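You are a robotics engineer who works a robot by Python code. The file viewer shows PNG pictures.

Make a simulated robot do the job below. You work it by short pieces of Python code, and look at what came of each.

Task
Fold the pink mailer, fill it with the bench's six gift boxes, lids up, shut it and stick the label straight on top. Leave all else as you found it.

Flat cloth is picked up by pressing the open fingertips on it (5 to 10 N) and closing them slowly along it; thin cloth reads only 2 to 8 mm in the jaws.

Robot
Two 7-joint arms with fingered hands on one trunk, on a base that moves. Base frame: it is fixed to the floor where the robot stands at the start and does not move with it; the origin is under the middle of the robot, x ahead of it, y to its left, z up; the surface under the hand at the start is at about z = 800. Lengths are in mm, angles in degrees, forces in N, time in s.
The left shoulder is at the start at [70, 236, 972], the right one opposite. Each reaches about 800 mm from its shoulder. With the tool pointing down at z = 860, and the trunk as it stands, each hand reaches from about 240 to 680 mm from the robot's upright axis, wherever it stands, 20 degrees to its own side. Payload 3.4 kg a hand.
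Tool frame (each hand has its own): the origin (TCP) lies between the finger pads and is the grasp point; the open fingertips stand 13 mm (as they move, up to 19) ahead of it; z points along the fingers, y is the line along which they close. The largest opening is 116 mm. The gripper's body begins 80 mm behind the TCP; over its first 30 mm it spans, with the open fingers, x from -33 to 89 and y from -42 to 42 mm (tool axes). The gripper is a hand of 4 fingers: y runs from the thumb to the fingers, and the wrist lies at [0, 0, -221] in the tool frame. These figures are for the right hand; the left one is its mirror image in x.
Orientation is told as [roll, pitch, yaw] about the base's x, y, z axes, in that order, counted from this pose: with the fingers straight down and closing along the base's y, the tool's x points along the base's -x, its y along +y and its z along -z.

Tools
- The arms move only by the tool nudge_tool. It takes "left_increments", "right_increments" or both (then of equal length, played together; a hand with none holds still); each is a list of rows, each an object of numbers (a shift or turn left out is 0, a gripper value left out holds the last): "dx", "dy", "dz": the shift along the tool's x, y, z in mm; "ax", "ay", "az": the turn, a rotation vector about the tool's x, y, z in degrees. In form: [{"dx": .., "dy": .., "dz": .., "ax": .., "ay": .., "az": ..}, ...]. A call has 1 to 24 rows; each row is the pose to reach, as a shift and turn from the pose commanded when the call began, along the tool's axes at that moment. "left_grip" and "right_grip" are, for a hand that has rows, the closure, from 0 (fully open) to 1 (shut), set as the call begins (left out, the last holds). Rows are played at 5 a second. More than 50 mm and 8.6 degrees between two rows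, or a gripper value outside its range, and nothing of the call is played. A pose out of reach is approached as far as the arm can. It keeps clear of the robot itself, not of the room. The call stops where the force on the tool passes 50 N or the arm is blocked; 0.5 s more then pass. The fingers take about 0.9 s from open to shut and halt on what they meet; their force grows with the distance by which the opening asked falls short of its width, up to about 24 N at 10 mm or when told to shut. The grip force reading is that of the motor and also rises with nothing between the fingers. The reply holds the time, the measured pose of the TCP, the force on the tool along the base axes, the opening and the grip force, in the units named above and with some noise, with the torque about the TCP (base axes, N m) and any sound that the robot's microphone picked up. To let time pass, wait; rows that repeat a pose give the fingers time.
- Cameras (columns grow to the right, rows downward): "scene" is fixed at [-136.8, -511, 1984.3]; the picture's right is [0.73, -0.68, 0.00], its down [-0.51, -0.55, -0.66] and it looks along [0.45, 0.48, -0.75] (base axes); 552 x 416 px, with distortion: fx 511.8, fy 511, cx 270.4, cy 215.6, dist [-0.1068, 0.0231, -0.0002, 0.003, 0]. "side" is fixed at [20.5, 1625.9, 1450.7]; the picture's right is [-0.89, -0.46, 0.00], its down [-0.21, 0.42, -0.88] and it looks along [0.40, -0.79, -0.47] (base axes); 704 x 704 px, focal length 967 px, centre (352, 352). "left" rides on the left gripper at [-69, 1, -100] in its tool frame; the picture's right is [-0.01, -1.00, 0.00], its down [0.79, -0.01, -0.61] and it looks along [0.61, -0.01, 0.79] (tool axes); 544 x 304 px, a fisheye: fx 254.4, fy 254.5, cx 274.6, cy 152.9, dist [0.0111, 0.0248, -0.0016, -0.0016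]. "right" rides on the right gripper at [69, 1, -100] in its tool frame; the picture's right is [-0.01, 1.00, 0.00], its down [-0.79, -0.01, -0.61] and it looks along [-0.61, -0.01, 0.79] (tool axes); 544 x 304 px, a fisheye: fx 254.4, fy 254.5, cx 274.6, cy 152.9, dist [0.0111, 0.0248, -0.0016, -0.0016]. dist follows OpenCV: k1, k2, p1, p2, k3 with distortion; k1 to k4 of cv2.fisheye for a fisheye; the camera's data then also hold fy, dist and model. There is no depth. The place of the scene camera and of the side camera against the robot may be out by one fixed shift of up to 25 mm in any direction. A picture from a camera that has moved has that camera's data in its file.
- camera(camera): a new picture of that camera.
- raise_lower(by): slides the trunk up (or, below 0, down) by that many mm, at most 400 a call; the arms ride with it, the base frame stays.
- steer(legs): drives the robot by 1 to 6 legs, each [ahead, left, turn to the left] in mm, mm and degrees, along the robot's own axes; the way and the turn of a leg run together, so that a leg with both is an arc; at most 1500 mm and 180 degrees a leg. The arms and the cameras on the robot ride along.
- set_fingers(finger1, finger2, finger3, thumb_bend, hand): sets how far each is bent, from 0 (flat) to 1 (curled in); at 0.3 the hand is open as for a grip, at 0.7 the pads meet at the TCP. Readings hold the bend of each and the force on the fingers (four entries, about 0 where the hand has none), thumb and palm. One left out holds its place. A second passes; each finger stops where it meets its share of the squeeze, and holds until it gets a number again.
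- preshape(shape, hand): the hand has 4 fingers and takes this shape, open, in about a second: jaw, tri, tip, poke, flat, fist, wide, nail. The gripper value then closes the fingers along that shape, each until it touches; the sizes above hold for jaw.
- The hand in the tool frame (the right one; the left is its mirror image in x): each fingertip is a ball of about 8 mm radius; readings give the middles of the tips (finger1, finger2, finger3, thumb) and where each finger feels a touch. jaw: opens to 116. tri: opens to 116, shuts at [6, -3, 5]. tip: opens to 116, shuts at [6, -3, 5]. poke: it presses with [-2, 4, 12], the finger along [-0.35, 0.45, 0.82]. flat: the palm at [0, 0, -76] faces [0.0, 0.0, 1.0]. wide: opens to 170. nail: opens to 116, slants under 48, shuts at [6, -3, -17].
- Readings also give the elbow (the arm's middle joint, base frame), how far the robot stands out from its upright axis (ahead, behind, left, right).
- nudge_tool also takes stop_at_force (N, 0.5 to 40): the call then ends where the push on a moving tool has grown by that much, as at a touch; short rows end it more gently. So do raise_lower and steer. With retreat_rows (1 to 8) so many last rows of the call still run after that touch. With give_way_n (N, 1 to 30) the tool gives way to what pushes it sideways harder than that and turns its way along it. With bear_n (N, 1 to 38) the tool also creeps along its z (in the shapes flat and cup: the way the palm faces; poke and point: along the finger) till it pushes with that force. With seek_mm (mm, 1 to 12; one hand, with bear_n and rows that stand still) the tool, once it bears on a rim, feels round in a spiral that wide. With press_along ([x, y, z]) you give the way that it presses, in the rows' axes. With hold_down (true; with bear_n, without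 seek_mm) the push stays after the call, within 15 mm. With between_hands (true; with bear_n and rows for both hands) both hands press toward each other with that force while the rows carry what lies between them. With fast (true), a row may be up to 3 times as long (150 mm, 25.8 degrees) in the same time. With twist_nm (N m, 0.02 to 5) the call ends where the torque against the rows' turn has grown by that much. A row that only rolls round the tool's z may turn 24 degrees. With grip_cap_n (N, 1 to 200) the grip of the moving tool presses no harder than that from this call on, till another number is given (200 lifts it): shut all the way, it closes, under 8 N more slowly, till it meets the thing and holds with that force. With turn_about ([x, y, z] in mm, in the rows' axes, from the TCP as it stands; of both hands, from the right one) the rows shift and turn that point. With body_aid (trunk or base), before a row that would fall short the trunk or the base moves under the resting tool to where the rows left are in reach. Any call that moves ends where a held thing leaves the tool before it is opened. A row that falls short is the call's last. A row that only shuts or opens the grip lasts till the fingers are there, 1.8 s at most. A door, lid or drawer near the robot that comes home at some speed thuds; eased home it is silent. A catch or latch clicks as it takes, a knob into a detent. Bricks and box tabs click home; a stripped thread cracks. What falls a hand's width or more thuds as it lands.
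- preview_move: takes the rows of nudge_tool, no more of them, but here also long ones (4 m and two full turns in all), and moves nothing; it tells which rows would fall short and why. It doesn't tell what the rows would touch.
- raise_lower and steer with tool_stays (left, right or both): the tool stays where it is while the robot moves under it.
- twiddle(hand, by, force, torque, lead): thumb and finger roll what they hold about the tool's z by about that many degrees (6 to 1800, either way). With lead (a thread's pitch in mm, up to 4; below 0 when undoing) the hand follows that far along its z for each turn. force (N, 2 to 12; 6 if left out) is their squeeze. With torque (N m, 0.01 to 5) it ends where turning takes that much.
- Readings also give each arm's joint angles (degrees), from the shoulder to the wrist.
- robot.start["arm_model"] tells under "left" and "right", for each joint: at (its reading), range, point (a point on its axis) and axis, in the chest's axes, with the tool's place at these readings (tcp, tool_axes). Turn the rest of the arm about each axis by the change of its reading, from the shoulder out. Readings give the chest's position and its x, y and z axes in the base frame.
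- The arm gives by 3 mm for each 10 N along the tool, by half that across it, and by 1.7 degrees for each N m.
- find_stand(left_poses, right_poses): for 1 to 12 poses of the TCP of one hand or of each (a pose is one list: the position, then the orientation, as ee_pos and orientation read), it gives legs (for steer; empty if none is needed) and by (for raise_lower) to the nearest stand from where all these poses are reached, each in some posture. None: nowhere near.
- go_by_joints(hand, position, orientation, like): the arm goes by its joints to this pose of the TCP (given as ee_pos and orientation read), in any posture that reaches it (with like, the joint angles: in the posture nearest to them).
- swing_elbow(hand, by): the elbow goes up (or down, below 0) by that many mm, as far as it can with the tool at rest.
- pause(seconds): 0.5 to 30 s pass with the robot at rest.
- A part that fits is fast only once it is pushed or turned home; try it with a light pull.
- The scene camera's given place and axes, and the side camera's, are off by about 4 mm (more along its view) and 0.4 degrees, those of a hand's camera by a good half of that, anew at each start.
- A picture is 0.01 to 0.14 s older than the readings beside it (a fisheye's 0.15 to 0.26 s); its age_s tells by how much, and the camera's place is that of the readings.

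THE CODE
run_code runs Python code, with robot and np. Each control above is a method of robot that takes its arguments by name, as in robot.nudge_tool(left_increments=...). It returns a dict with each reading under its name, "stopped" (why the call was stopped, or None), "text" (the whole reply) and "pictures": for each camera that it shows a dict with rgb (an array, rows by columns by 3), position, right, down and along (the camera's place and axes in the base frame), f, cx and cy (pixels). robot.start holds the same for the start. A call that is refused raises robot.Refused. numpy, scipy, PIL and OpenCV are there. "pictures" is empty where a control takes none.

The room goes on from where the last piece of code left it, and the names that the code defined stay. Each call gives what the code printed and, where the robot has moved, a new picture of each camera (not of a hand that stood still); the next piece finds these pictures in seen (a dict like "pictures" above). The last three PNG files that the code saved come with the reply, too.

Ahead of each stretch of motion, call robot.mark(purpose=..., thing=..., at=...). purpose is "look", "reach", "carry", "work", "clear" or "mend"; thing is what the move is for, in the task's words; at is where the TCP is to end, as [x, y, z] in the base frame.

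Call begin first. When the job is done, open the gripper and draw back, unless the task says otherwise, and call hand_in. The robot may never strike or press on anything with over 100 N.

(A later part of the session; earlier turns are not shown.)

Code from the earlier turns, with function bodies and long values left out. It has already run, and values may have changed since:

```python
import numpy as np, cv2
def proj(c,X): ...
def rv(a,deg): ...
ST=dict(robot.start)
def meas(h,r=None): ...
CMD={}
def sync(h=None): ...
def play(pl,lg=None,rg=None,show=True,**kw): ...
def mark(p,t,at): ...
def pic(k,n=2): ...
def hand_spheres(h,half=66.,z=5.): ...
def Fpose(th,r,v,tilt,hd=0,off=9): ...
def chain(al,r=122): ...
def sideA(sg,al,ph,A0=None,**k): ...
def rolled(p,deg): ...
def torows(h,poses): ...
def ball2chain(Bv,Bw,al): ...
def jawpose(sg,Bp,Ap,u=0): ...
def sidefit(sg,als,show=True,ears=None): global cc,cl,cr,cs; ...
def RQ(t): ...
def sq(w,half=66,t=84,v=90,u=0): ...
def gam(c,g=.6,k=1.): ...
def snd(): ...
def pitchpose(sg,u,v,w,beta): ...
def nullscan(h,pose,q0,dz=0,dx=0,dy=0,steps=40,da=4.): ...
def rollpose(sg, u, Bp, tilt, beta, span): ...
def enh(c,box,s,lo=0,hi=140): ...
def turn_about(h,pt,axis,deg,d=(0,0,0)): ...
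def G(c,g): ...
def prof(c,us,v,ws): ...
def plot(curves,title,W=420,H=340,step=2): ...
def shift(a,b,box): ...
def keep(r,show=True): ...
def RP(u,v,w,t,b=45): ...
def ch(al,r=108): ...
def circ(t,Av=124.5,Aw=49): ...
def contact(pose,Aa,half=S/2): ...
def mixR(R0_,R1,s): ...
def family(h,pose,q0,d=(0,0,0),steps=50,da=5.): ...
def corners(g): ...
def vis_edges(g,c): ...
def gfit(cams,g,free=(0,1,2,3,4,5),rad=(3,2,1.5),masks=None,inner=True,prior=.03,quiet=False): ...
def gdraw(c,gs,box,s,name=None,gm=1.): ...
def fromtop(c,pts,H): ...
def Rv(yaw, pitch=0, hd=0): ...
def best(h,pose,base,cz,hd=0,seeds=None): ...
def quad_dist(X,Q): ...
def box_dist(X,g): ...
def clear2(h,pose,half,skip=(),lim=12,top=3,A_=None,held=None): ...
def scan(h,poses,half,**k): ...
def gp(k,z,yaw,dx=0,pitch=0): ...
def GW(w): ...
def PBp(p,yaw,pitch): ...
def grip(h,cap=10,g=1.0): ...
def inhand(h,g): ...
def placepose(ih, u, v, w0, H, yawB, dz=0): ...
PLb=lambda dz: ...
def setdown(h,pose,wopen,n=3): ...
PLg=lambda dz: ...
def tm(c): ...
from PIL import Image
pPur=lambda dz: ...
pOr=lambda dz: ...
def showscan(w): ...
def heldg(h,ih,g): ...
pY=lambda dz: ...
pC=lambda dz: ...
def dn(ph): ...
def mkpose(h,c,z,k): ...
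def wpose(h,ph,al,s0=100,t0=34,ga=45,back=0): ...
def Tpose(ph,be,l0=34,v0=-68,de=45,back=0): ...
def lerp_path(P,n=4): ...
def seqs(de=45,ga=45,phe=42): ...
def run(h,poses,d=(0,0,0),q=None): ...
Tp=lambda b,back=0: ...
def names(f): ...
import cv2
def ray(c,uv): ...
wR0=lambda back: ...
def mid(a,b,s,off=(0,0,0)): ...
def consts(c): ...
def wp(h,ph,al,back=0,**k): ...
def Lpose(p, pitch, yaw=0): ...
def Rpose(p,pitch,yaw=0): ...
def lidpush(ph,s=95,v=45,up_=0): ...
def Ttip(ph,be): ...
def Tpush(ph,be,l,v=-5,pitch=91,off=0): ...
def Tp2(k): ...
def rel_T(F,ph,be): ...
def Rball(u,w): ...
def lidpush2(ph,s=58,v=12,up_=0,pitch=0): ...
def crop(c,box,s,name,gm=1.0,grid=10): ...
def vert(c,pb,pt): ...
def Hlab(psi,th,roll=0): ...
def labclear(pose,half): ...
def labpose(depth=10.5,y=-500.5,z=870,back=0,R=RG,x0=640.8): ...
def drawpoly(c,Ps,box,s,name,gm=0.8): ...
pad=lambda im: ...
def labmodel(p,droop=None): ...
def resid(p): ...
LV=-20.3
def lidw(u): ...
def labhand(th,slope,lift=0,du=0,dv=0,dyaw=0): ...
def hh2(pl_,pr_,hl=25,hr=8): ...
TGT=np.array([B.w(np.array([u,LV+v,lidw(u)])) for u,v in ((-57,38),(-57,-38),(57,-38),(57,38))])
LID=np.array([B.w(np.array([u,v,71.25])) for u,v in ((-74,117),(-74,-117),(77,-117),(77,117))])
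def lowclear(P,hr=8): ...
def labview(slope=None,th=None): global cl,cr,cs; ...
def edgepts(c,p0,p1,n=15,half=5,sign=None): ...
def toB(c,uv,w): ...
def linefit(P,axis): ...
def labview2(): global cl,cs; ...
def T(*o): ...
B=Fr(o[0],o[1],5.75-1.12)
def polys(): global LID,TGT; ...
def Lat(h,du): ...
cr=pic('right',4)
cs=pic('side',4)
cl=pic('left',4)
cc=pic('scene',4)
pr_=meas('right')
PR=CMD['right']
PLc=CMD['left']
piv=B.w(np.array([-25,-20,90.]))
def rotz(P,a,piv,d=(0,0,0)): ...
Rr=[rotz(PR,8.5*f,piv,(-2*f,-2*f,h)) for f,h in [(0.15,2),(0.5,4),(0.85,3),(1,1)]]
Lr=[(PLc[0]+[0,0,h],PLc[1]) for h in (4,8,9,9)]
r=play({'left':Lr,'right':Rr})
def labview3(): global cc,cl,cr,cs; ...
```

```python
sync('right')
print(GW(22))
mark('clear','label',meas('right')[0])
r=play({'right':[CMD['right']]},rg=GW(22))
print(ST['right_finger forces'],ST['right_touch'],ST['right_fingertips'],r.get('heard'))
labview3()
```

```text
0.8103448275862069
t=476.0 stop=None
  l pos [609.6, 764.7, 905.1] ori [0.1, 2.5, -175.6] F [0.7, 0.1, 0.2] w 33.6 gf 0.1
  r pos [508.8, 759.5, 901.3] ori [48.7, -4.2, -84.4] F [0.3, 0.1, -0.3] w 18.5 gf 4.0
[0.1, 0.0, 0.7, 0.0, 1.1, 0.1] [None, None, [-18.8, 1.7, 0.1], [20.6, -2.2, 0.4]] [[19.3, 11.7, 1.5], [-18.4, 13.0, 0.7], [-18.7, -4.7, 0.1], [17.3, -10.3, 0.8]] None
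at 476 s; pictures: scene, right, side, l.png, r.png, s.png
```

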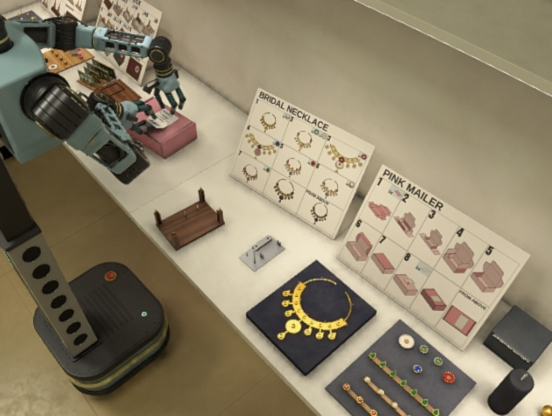

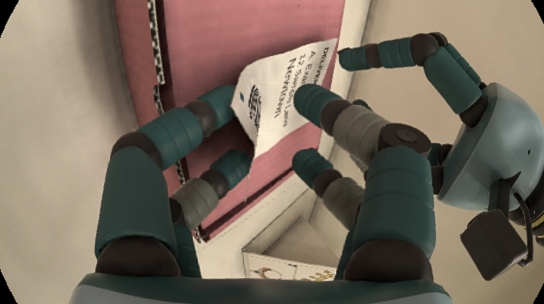

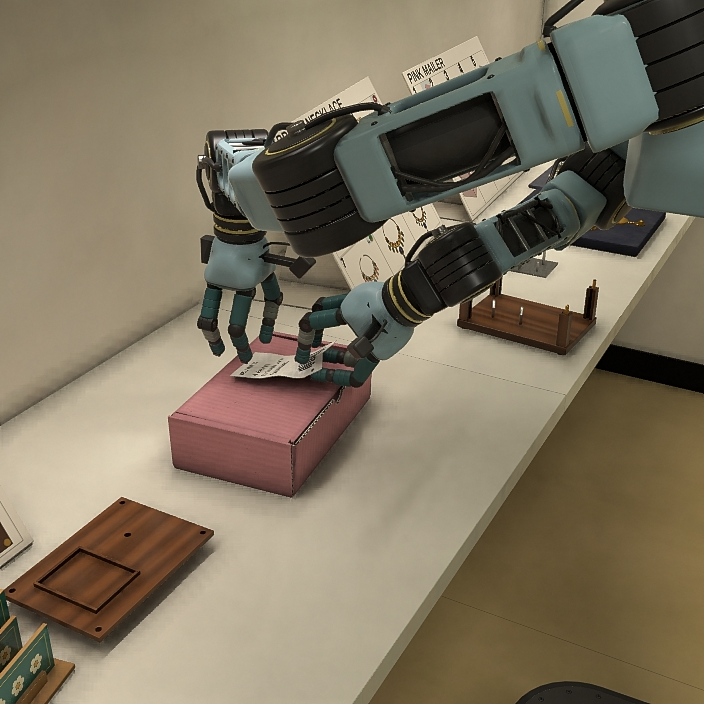

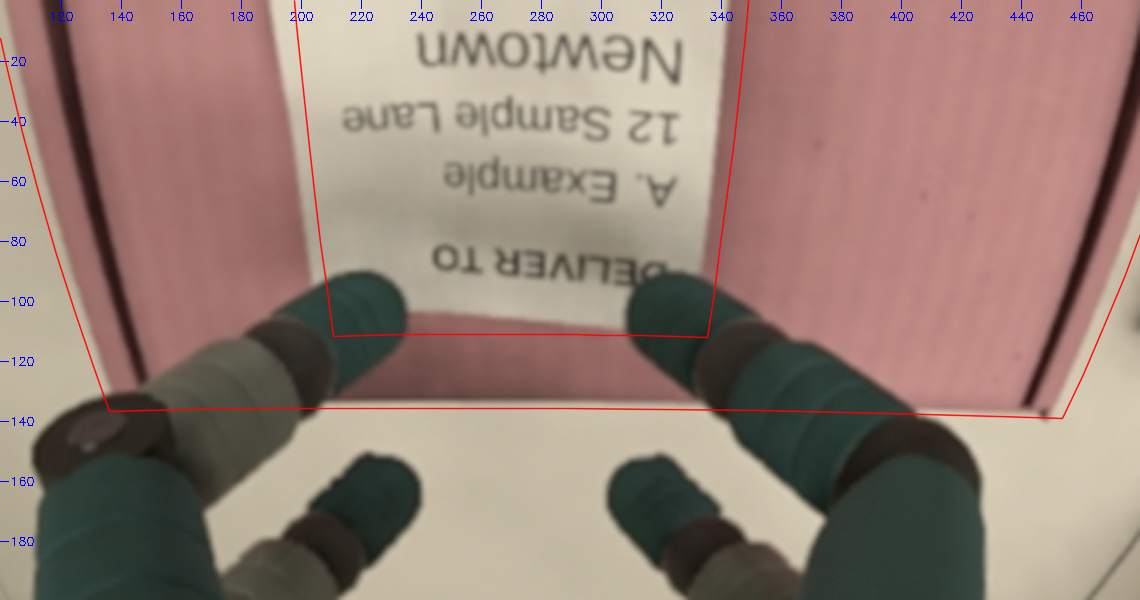

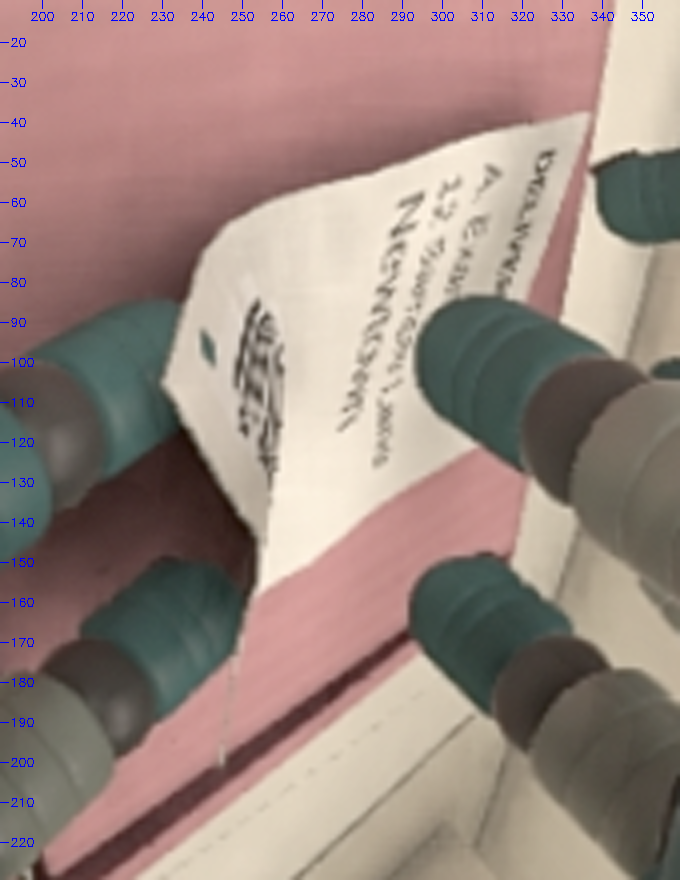

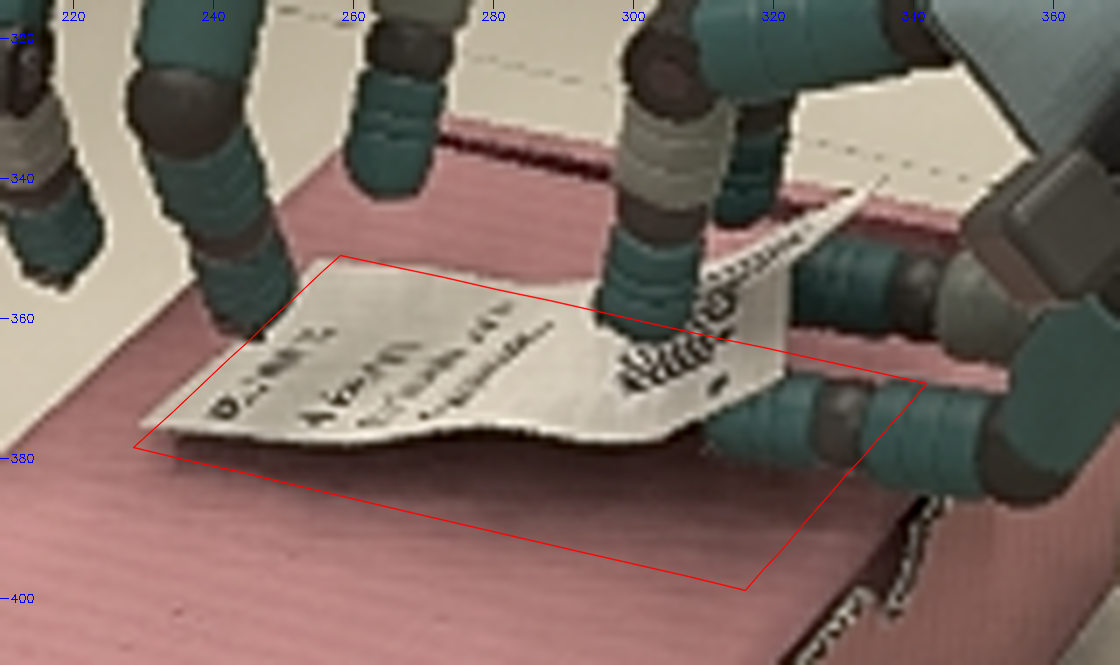

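```python
rr_=robot.camera(camera='right'); print({k:rr_[k] for k in rr_ if k.startswith('right')})
sp=robot.start['pictures']; print(sp.keys())
crop(sp['scene'],(0,0,552,416),2,'c.png',grid=50); crop(sp['side'],(100,150,704,704),2,'s.png',grid=50)
crop(pic('right',4),(215,60,285,210),8,'r.png',gm=0.6)
```

```text
{}
dict_keys(['scene', 'right', 'left', 'side'])
at 476 s; pictures: c.png, s.png, r.png
```

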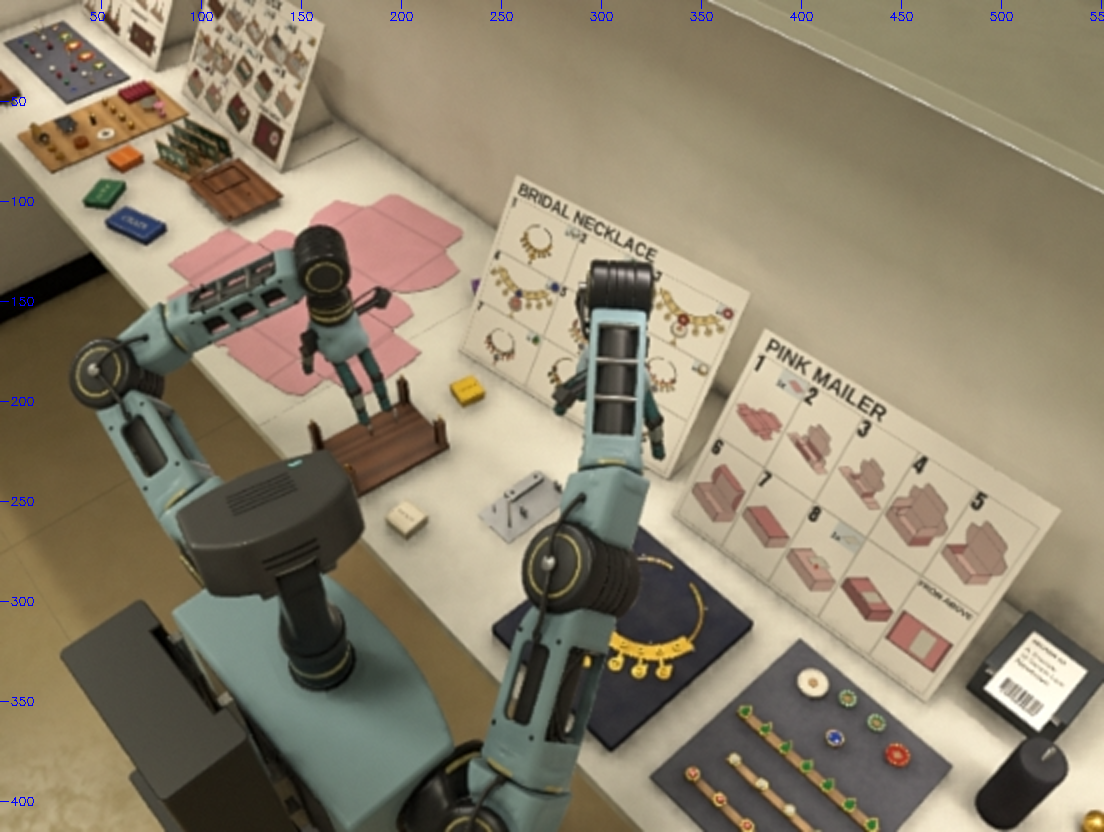

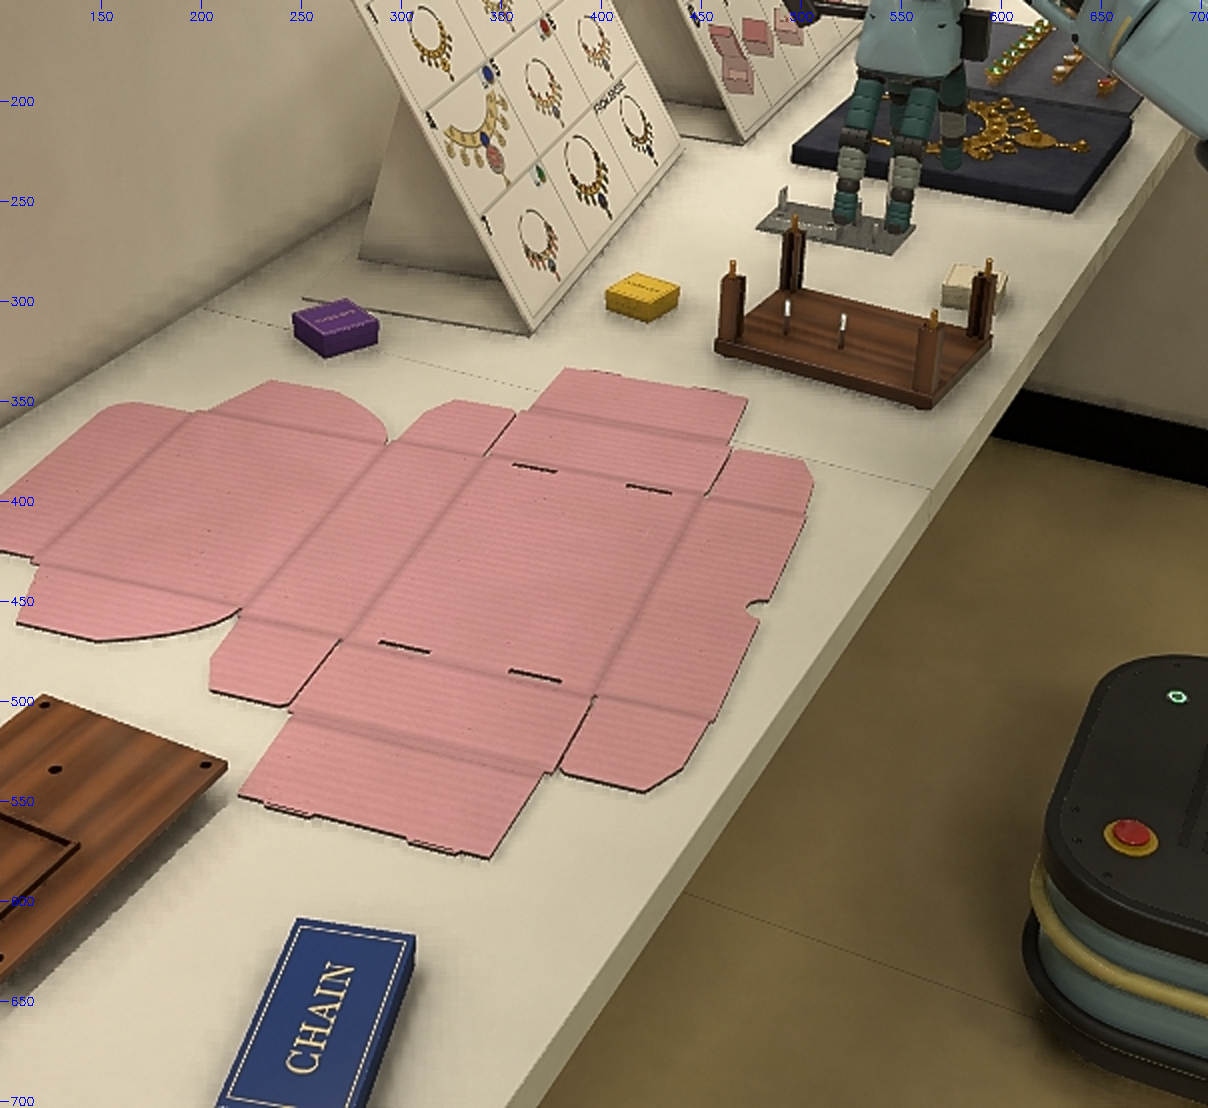

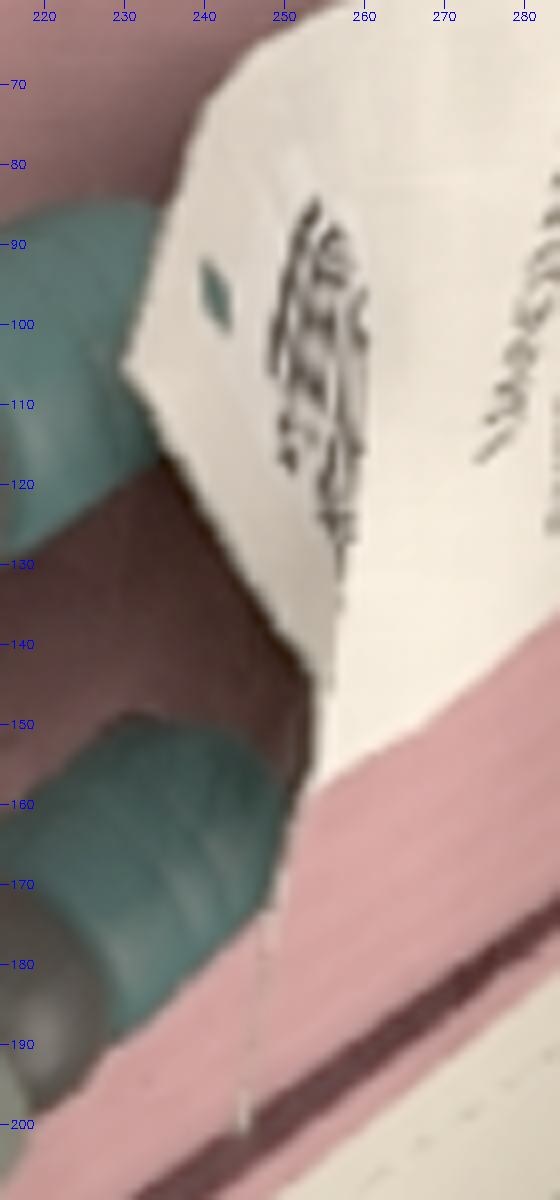

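```python
cr=pic('right',4); cs=pic('side',6); cc=pic('scene',6); pr_=meas('right')
pts={}
for n_,o_ in dict(spot=[(cr,(241.5,96)),(cs,(312,369.5))],NL=[(cr,(230,105.5)),(cs,(321.5,368))],NM=[(cr,(254,146)),(cs,(322.5,351.5))],NR=[(cr,(245,201)),(cs,(336,340))],FL=[(cr,(337,37.5)),(cs,(229.5,375.5))],L2=[(cr,(241,71)),(cs,(304,377.5))],L1=[(cr,(287,52)),(cs,(278,375.5))]).items():
    X=T(*o_); pts[n_]=X; print(n_,B.l(X).round(1),(pr_[1].T@(X-pr_[0])).round(1),[ (proj(c,X[None])[0]-p).round(1) for c,p in o_])
print(np.linalg.norm(pts['spot']-pts['NL']),np.linalg.norm(pts['NM']-pts['NL']),np.linalg.norm(pts['NM']-pts['NR']),np.linalg.norm(pts['FL']-pts['NL']))
crop(cs,(285,330,350,390),14,'s.png',gm=0.7); crop(cc,(130,95,185,135),18,'c.png',gm=0.8)
```

```text
spot [-48.6   3.1  94.3] [21.7 -6.5  0.9] [array([9.8, 0.9]), array([2.2, 2.9])]
NL [-62.4   7.1 102. ] [ 25.4  -9.5 -14.7] [array([9.7, 0.1]), array([2.1, 2.3])]
NM [-53.2 -15.8 108. ] [  1.9  -0.5 -10.9] [array([11.5,  3.3]), array([1.9, 4. ])]
NR [-37.6 -88.8  84.1] [-69.3 -12.9  19.1] [array([7.4, 3.9]), array([1.1, 4.7])]
FL [58.6 12.9 74.3] [31.2 49.8 94.3] [array([-2.2, -1.3]), array([-0.4, -1.6])]
L2 [-41.9  11.   86.5] [30.  -7.4 10.7] [array([9.1, 0.7]), array([2.2, 2.8])]
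L1 [-7.4 12.3 83.4] [31.  13.1 38.7] [array([4.4, 1.5]), array([0.8, 2. ])]
16.24580790798559 25.366875526337914 78.3240830001778 124.22838390322026
at 476 s; pictures: s.png, c.png
```

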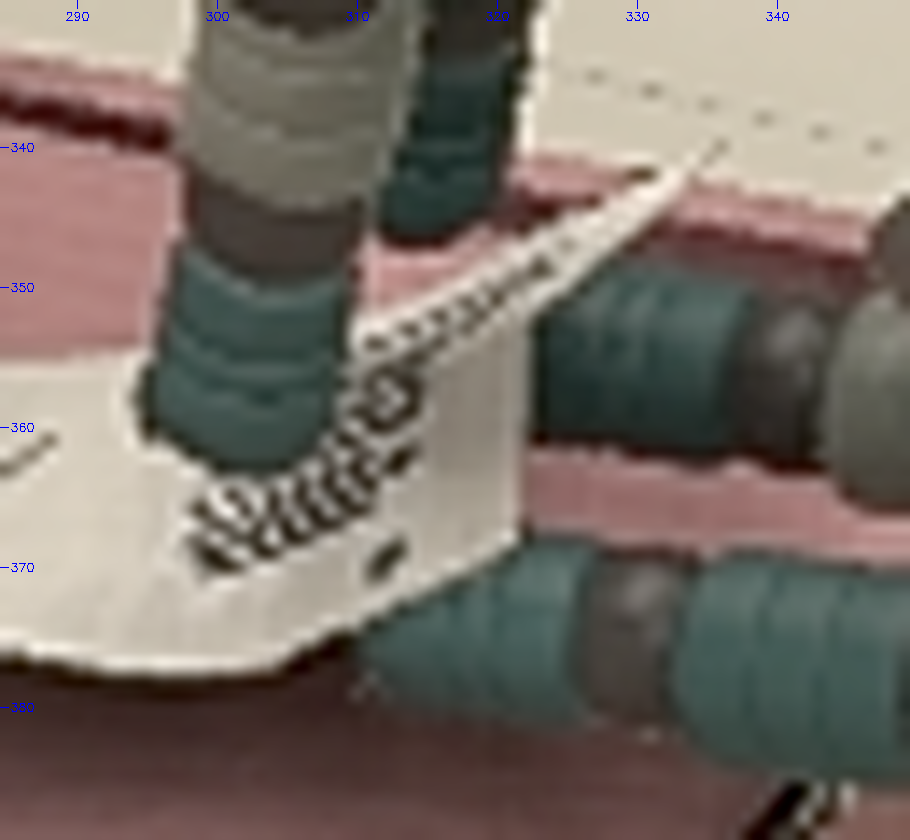

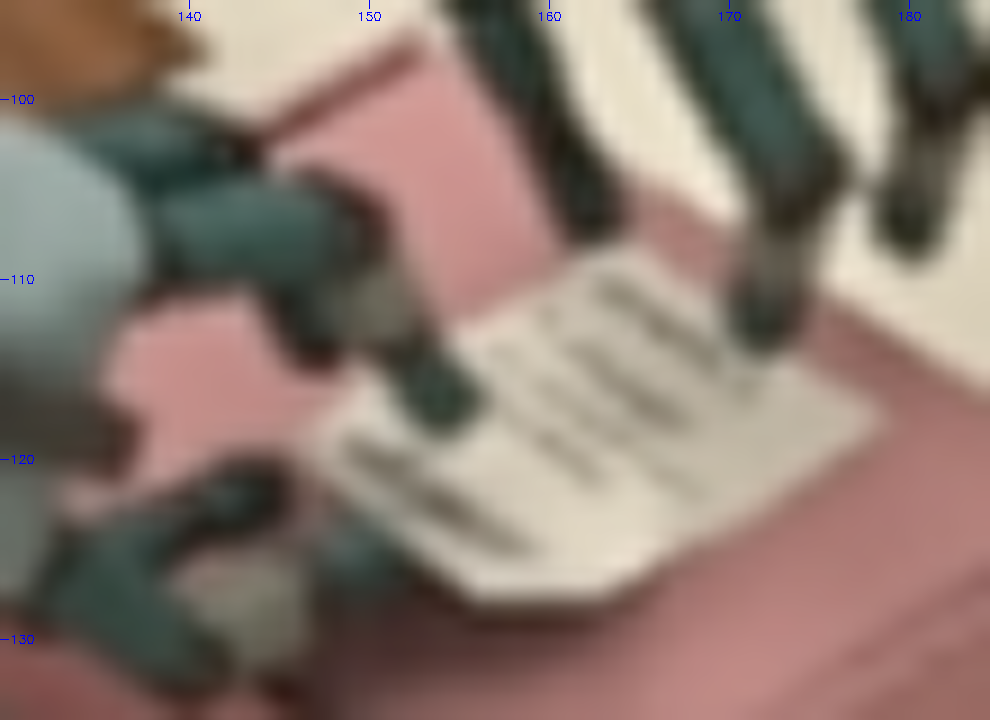

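```python
def dots(c,Xs,box,s,name,gm=0.7,cols=((255,0,0),(0,0,255),(0,160,0))):
    im=crop(c,box,s,name,gm=gm,grid=20)
    for X,col in zip(Xs,cols):
        for p in (proj(c,np.array(X))-box[:2]+0.5)*s: cv2.circle(im,tuple(p.round().astype(int)),5,col,2)
    Image.fromarray(im).save(name)
tipsA=np.array(ST['right_fingertips'])@pr_[1].T+pr_[0]
tipsB=np.array([[19,19,5],[-19,19,5],[-19,-19,5],[19,-19,5]])@pr_[1].T+pr_[0]
c1=robot.camera(camera='right'); c2=robot.camera(camera='side'); print(c1['text'],c1['pictures']['right']['age_s'],c2['text'],c2['pictures']['side']['age_s'])
dots(cr,[tipsA,tipsB],(190,50,360,220),5,'r.png'); dots(cs,[tipsA,tipsB],(275,300,370,395),10,'s.png')
print(r['text'])
```

```text
taken 0.207 taken 0.056
t: 476.0
left_ee_pos: [609.6, 764.7, 905.1]
left_orientation: [0.1, 2.5, -175.6]
left_force: [0.7, 0.1, 0.2]
left_mean force: [-0.19, -0.04, -0.13]
left_torque: [-0.02, 0.0, -0.01]
left_gripper_width: 33.6
left_finger_force: 0.1
left_shape: jaw
left_bend: [0.58, 0.58, 0.59, 0.58]
left_finger forces: [0.1, 0.0, 0.0, 0.1, 0.1, 0.1]
left_fingertips: [[-19.2, 24.4, 4.8], [19.6, 25.2, 5.2], [17.9, -25.3, 4.9], [-18.8, -25.2, 4.8]]
left_joint angles: [63.7, 19.3, -81.4, 67.9, 65.1, -78.6, -36.7]
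left_elbow: [380.5, 969.2, 1190.6]
right_ee_pos: [508.8, 759.5, 901.3]
right_orientation: [48.7, -4.2, -84.4]
right_force: [0.3, 0.1, -0.3]
right_mean force: [-0.01, 0.01, 0.18]
right_torque: [0.01, -0.01, 0.01]
right_gripper_width: 18.5
right_finger_force: 4.0
right_shape: jaw
right_bend: [0.68, 0.68, 0.72, 0.65]
right_finger forces: [0.1, 0.0, 0.7, 0.0, 1.1, 0.1]
right_fingertips: [[19.3, 11.7, 1.5], [-18.4, 13.0, 0.7], [-18.7, -4.7, 0.1], [17.3, -10.3, 0.8]]
right_touch: [-, -, [-18.8, 1.7, 0.1], [20.6, -2.2, 0.4]]
right_joint angles: [26.8, 0.9, -78.9, 87.7, -21.5, -81.5, 74.1]
right_elbow: [268.2, 457.2, 1063.6]
right joints allow a turn about the tool's z of: [90.0, -300.0]
trunk travel left (down, up): [-812.0, 128.0]
robot x, y, heading: [66.8, 669.7, 0.2]
stands out: [584.0, 263.0, 371.0, 292.0]
chest position: [71.8, 669.2, 1305.2]
chest axes: [[1.0, 0.0031, -0.0027], [-0.0031, 1.0, -0.0007], [0.0027, 0.0007, 1.0]]
at 476 s; pictures: r.png, s.png
```

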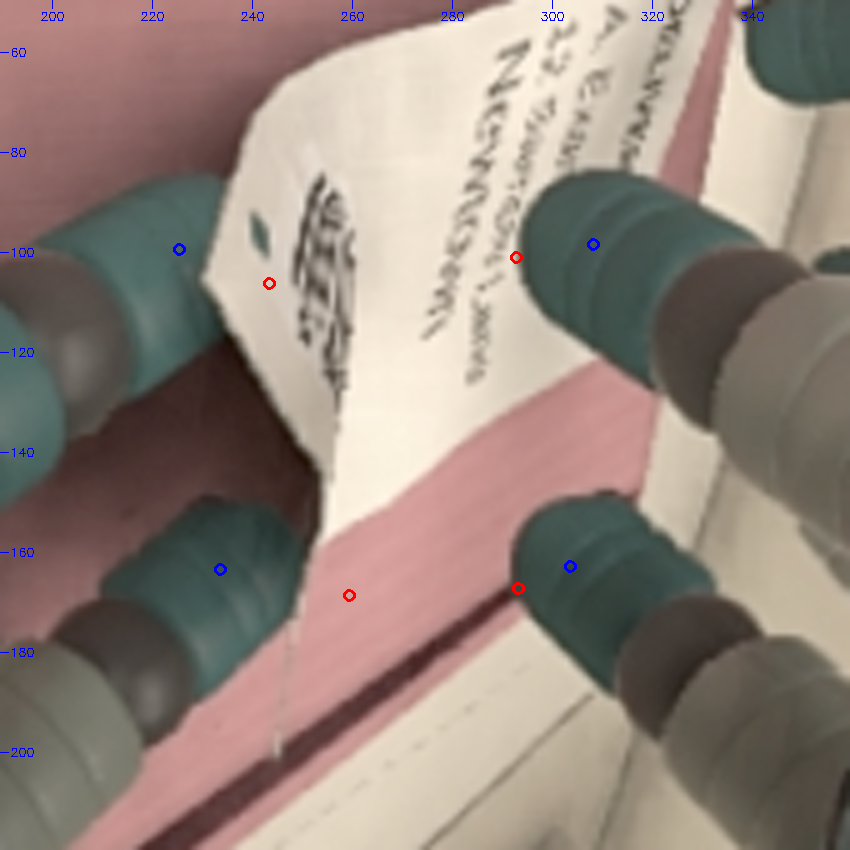

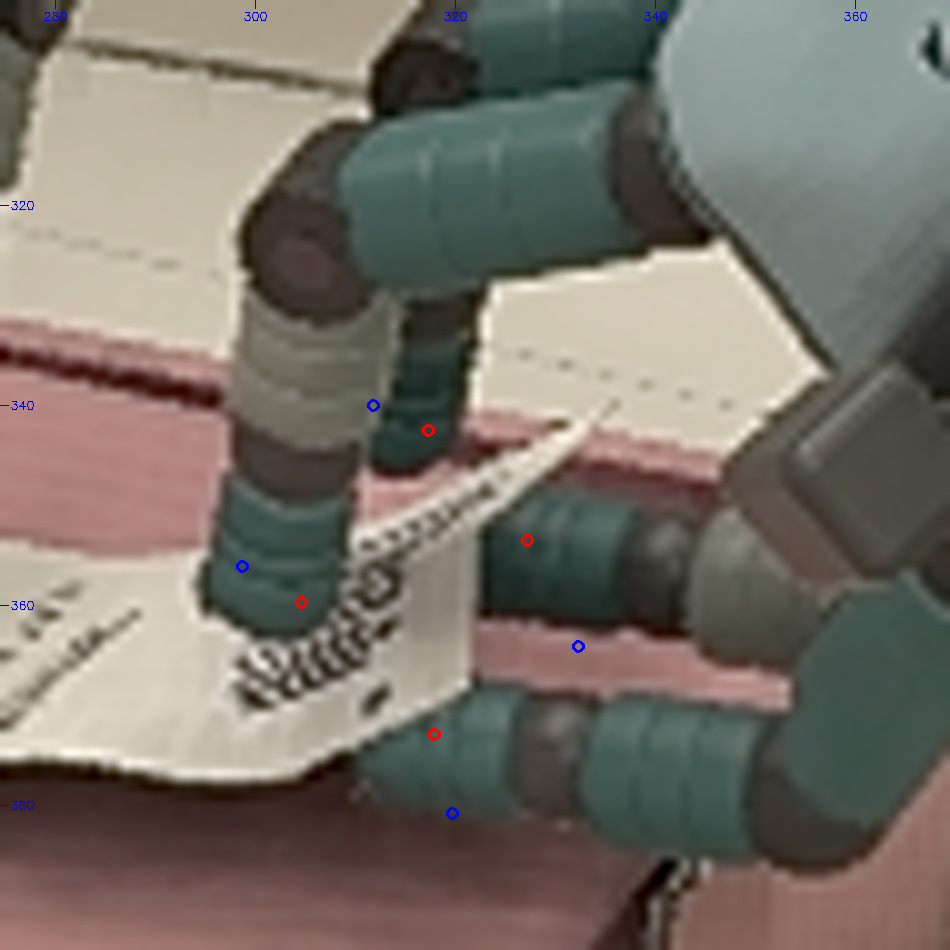

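```python
mark('mend','label',[508.8,759.5,901.3])
r=robot.set_fingers(finger1=0.61,finger2=0.61,finger3=0.62,thumb_bend=0.62,hand='right'); keep(r)
print(r['stopped'],r['right_fingertips'],r['right_bend'],r['right_finger forces'],r.get('right_touch'),r['right_force'],r.get('heard'))
labview3()
```

```text
t=477.0 stop=None
  l pos [609.5, 764.7, 905.1] ori [0.1, 2.5, -175.6] F [1.0, 0.4, 0.8] w 33.6 gf 0.1
  r pos [508.8, 759.5, 901.3] ori [48.7, -4.2, -84.4] F [0.6, -0.5, 0.4] w 22.6 gf 0.8
None [[18.4, 21.4, 3.9], [-18.7, 20.4, 3.8], [-18.7, -11.0, 0.0], [18.6, -17.0, 1.3]] [0.61, 0.61, 0.7, 0.6] [0.1, 0.0, 0.8, 0.0, 1.0, 0.0] [None, None, [-19.3, -4.1, 0.9], [21.1, -9.4, -0.9]] [0.6, -0.5, 0.4] None
at 477 s; pictures: scene, right, side, l.png, r.png, s.png
```

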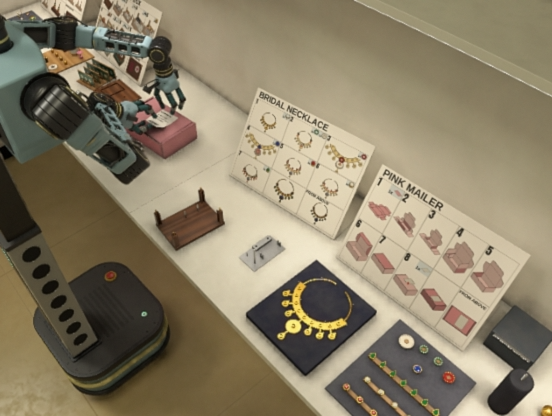

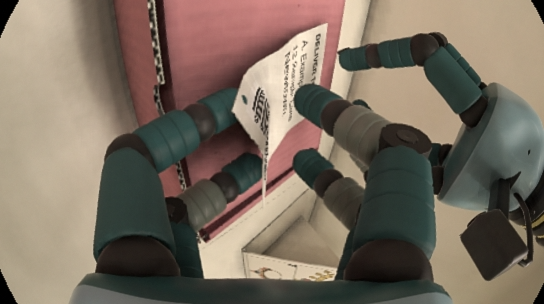

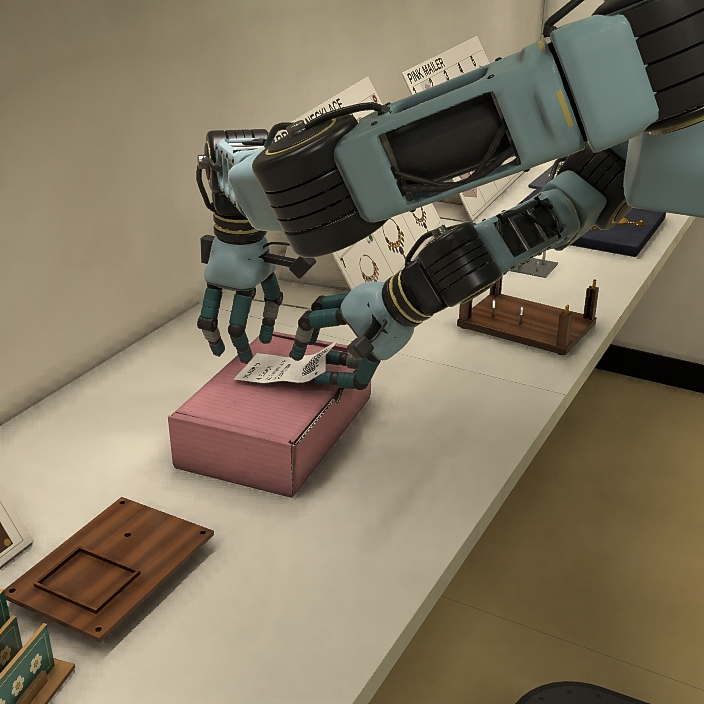

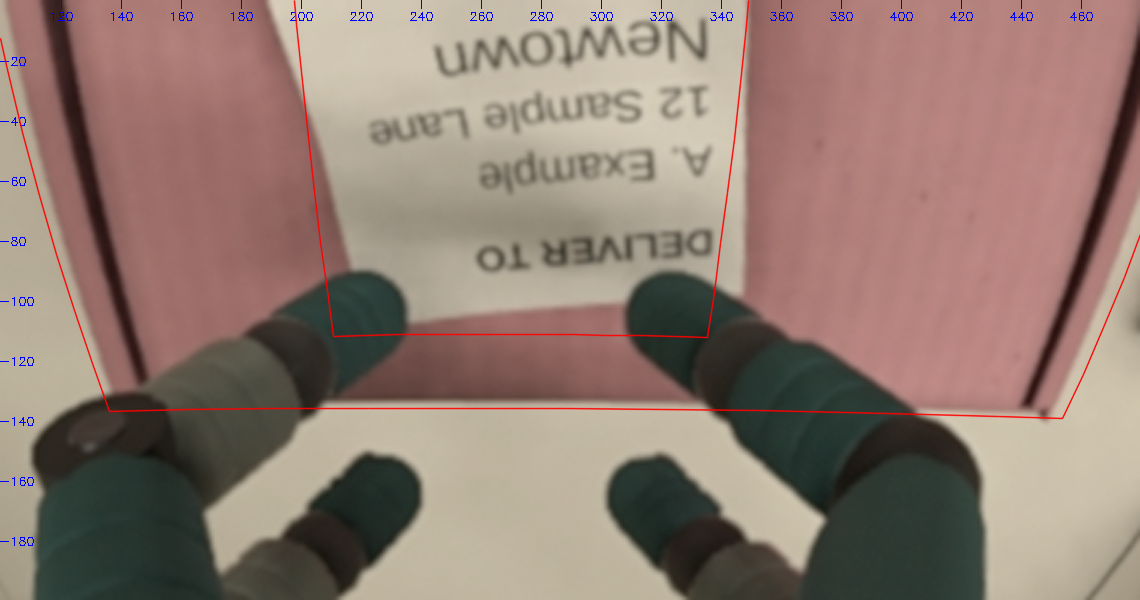

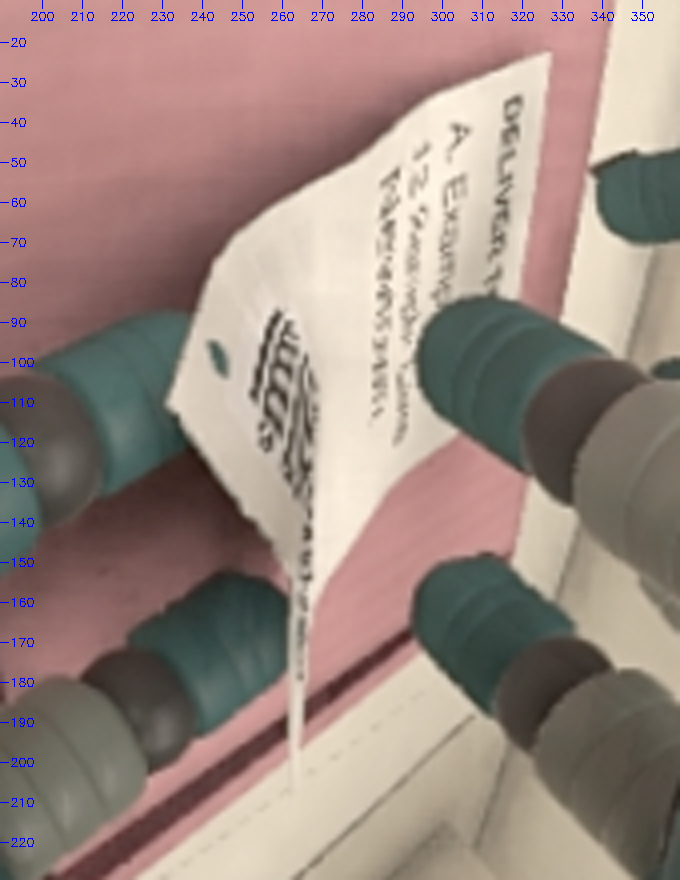

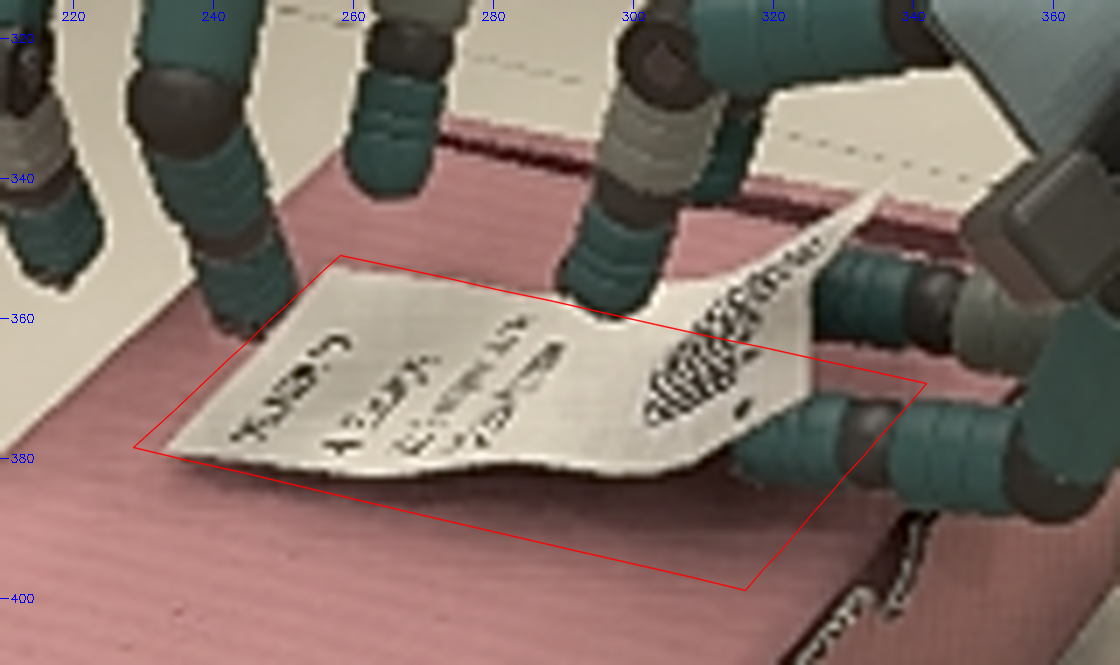

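```python
sync(); PR=CMD['right']
print((B.R.T@PR[1]).round(3))
def tipsB(P,tips): return np.array([B.l(P[1]@np.array(t,float)+P[0]) for t in tips])
print(tipsB(PR,ST['right_fingertips']).round(1))
LT=np.array([[-19,-19,3.],[19,-19,3.]])
print(tipsB(PR,LT).round(1))
def turn(P,dp,dy,dr,mid):
    # turn about the lower tips' middle and put that at mid (B frame)
    Rw=B.R@rv((0,0,1),dy)@rv((1,0,0),dr)@rv((0,1,0),dp)@B.R.T; Rn=Rw@P[1]
    return (B.w(np.array(mid,float))-Rn@LT.mean(0),Rn)
# real left camera box as spheres
CAMS=np.array([[-74.7+dx,y,-99+dz] for dx,dz in [(0,0),(-7,-11),(-13.6,-21.6),(8,-6),(16,-13)] for y in (-13,0,13)],float)
def camclear(Pl,Pr,hr=21):
    S,N=hand_spheres('right',hr); X=S[:,:3]@Pr[1].T+Pr[0]; C=CAMS@Pl[1].T+Pl[0]
    D=np.linalg.norm(X[:,None]-C[None],axis=2)-S[:,3][:,None]; i,j=np.unravel_index(D.argmin(),D.shape); return round(D.min(),1),N[i]
for dp in (0,12,17,22):
    P=turn(PR,dp,-5,0,(-47,-13,82)); zz=B.R.T@P[1][:,2]
    print(dp,np.degrees(np.arcsin(-zz[2])).round(1),B.l(P[0]).round(1),tipsB(P,LT).round(1).tolist(),lowclear(P,19)[0][:2])
    for s_,pt in ((30,0),(34,0),(34,2)):
        Pl=lidpush2(-1,s_,v=LV,pitch=pt); print('    ',s_,pt,camclear(Pl,P),hh2(Pl,P,25,21))
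```

```text
[[-0.017  0.659  0.752]
 [ 0.997  0.066 -0.036]
 [-0.073  0.749 -0.658]]
[[-27.9   1.5 113.4]
 [-28.  -35.5 115.5]
 [-51.6 -37.5  94.4]
 [-55.2  -0.7  86.3]]
[[-54.6 -38.4  86.5]
 [-55.2  -0.5  83.7]]
0 41.2 [-36.7 -12.5  98.2] [[-48.3, -31.9, 83.4], [-45.7, 5.9, 80.6]] (np.float64(2.1), 'th_0')
     30 0 (np.float64(19.8), 'f2_7') (np.float64(5.7), 'cam', 'f2_7')
     34 0 (np.float64(17.6), 'f2_7') (np.float64(3.6), 'cam', 'f2_7')
     34 2 (np.float64(14.2), 'f2_7') (np.float64(0.2), 'cam', 'f2_7')
12 53.1 [-33.5 -12.8  95.7] [[-48.1, -31.9, 83.3], [-45.9, 5.9, 80.7]] (np.float64(2.0), 'th_0')
     30 0 (np.float64(18.1), 'f2_8') (np.float64(4.4), 'cam', 'f2_8')
     34 0 (np.float64(16.4), 'f2_9') (np.float64(2.4), 'cam', 'f2_9')
     34 2 (np.float64(12.9), 'f2_9') (np.float64(-1.1), 'cam', 'f2_9')
17 58.1 [-32.4 -12.9  94.5] [[-47.9, -31.9, 83.2], [-46.1, 5.9, 80.8]] (np.float64(1.9), 'th_0')
     30 0 (np.float64(16.8), 'f2_9') (np.float64(2.9), 'cam', 'f2_9')
     34 0 (np.float64(14.7), 'f2_10') (np.float64(0.5), 'cam', 'f2_10')
     34 2 (np.float64(11.1), 'f2_10') (np.float64(-3.1), 'cam', 'f2_10')
22 63.1 [-31.4 -13.   93.2] [[-47.8, -31.9, 83.2], [-46.2, 5.9, 80.8]] (np.float64(1.9), 'th_0')
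     30 0 (np.float64(14.6), 'f2_10') (np.float64(0.7), 'cam', 'f2_11')
     34 0 (np.float64(11.1), 'body') (np.float64(-2.0), 'cam', 'f2_11')
     34 2 (np.float64(6.2), 'body') (np.float64(-5.7), 'cam', 'f2_11')
at 477 s; pictures: none, as the robot has not moved
```

```python
m0=tipsB(PR,LT).mean(0); m1=np.array([-47,-17,83.5])
Rr=[turn(PR,21*f,-4*f,3.5*f,m0+(m1-m0)*f+[0,0,h]) for f,h in [(0.1,0.5),(0.35,1.5),(0.65,1.5),(0.9,0.5),(1,0)]]
PH3=lidpush2(-1,31,v=LV,pitch=0,up_=16); Lc=CMD['left']
Lr=[(Lc[0]+(PH3[0]-Lc[0])*f,mixR(Lc[1],PH3[1],f)) for f in (0.15,0.45,0.75,0.95,1)]
for a_,b_ in zip(Lr,Rr): print(camclear(a_,b_),lowclear(b_,19)[0][:2])
tx=robot.preview_move(left_increments=torows('left',Lr),right_increments=torows('right',Rr))['text']; print(tx[:200])
if tx.startswith('every row'):
    mark('mend','label',Rr[-1][0])
    r=play({'left':Lr,'right':Rr})
    print(ST['right_finger forces'],ST['right_touch'],ST['right_fingertips'],ST['right_bend'],r.get('heard'))
    print(tipsB(meas('right'),ST['right_fingertips']).round(1))
    labview3()
```

```text
(np.float64(29.9), 'f2_7') (np.float64(5.8), 'th_0')
(np.float64(29.4), 'f2_8') (np.float64(6.6), 'th_0')
(np.float64(28.4), 'f2_10') (np.float64(6.3), 'th_0')
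(np.float64(26.6), 'body') (np.float64(5.1), 'th_0')
(np.float64(23.3), 'body') (np.float64(4.6), 'f3_0')
every row is in reach
left fingertips at the last pose, as now bent (base frame): [[600.0, 741.0, 895.0], [638.0, 744.0, 895.0], [634.0, 794.0, 895.0], [596.0, 790.0, 895.0]]
right fingertips at the l
t=478.6 stop=None
  l pos [616.4, 766.8, 899.8] ori [0.1, -0.1, -175.5] F [-1.0, 0.7, 0.8] w 33.6 gf 0.1
  r pos [522.6, 760.7, 896.1] ori [27.8, -0.2, -86.6] F [0.4, 0.7, 0.2] w 23.2 gf 1.5
[0.0, 0.1, 0.8, 0.1, 0.8, 0.0] [None, None, [-19.0, -4.2, -0.6], [21.4, -11.3, -1.0]] [[18.4, 21.4, 3.9], [-18.7, 20.4, 3.8], [-18.7, -11.0, 0.0], [18.6, -17.0, 1.3]] [0.61, 0.61, 0.69, 0.59] None
[[ -9.6  -0.  102.6]
 [-11.4 -37.1 102.3]
 [-40.9 -36.5  91. ]
 [-44.8   0.9  87. ]]
at 479 s; pictures: scene, right, left, side, l.png, r.png, s.png
```

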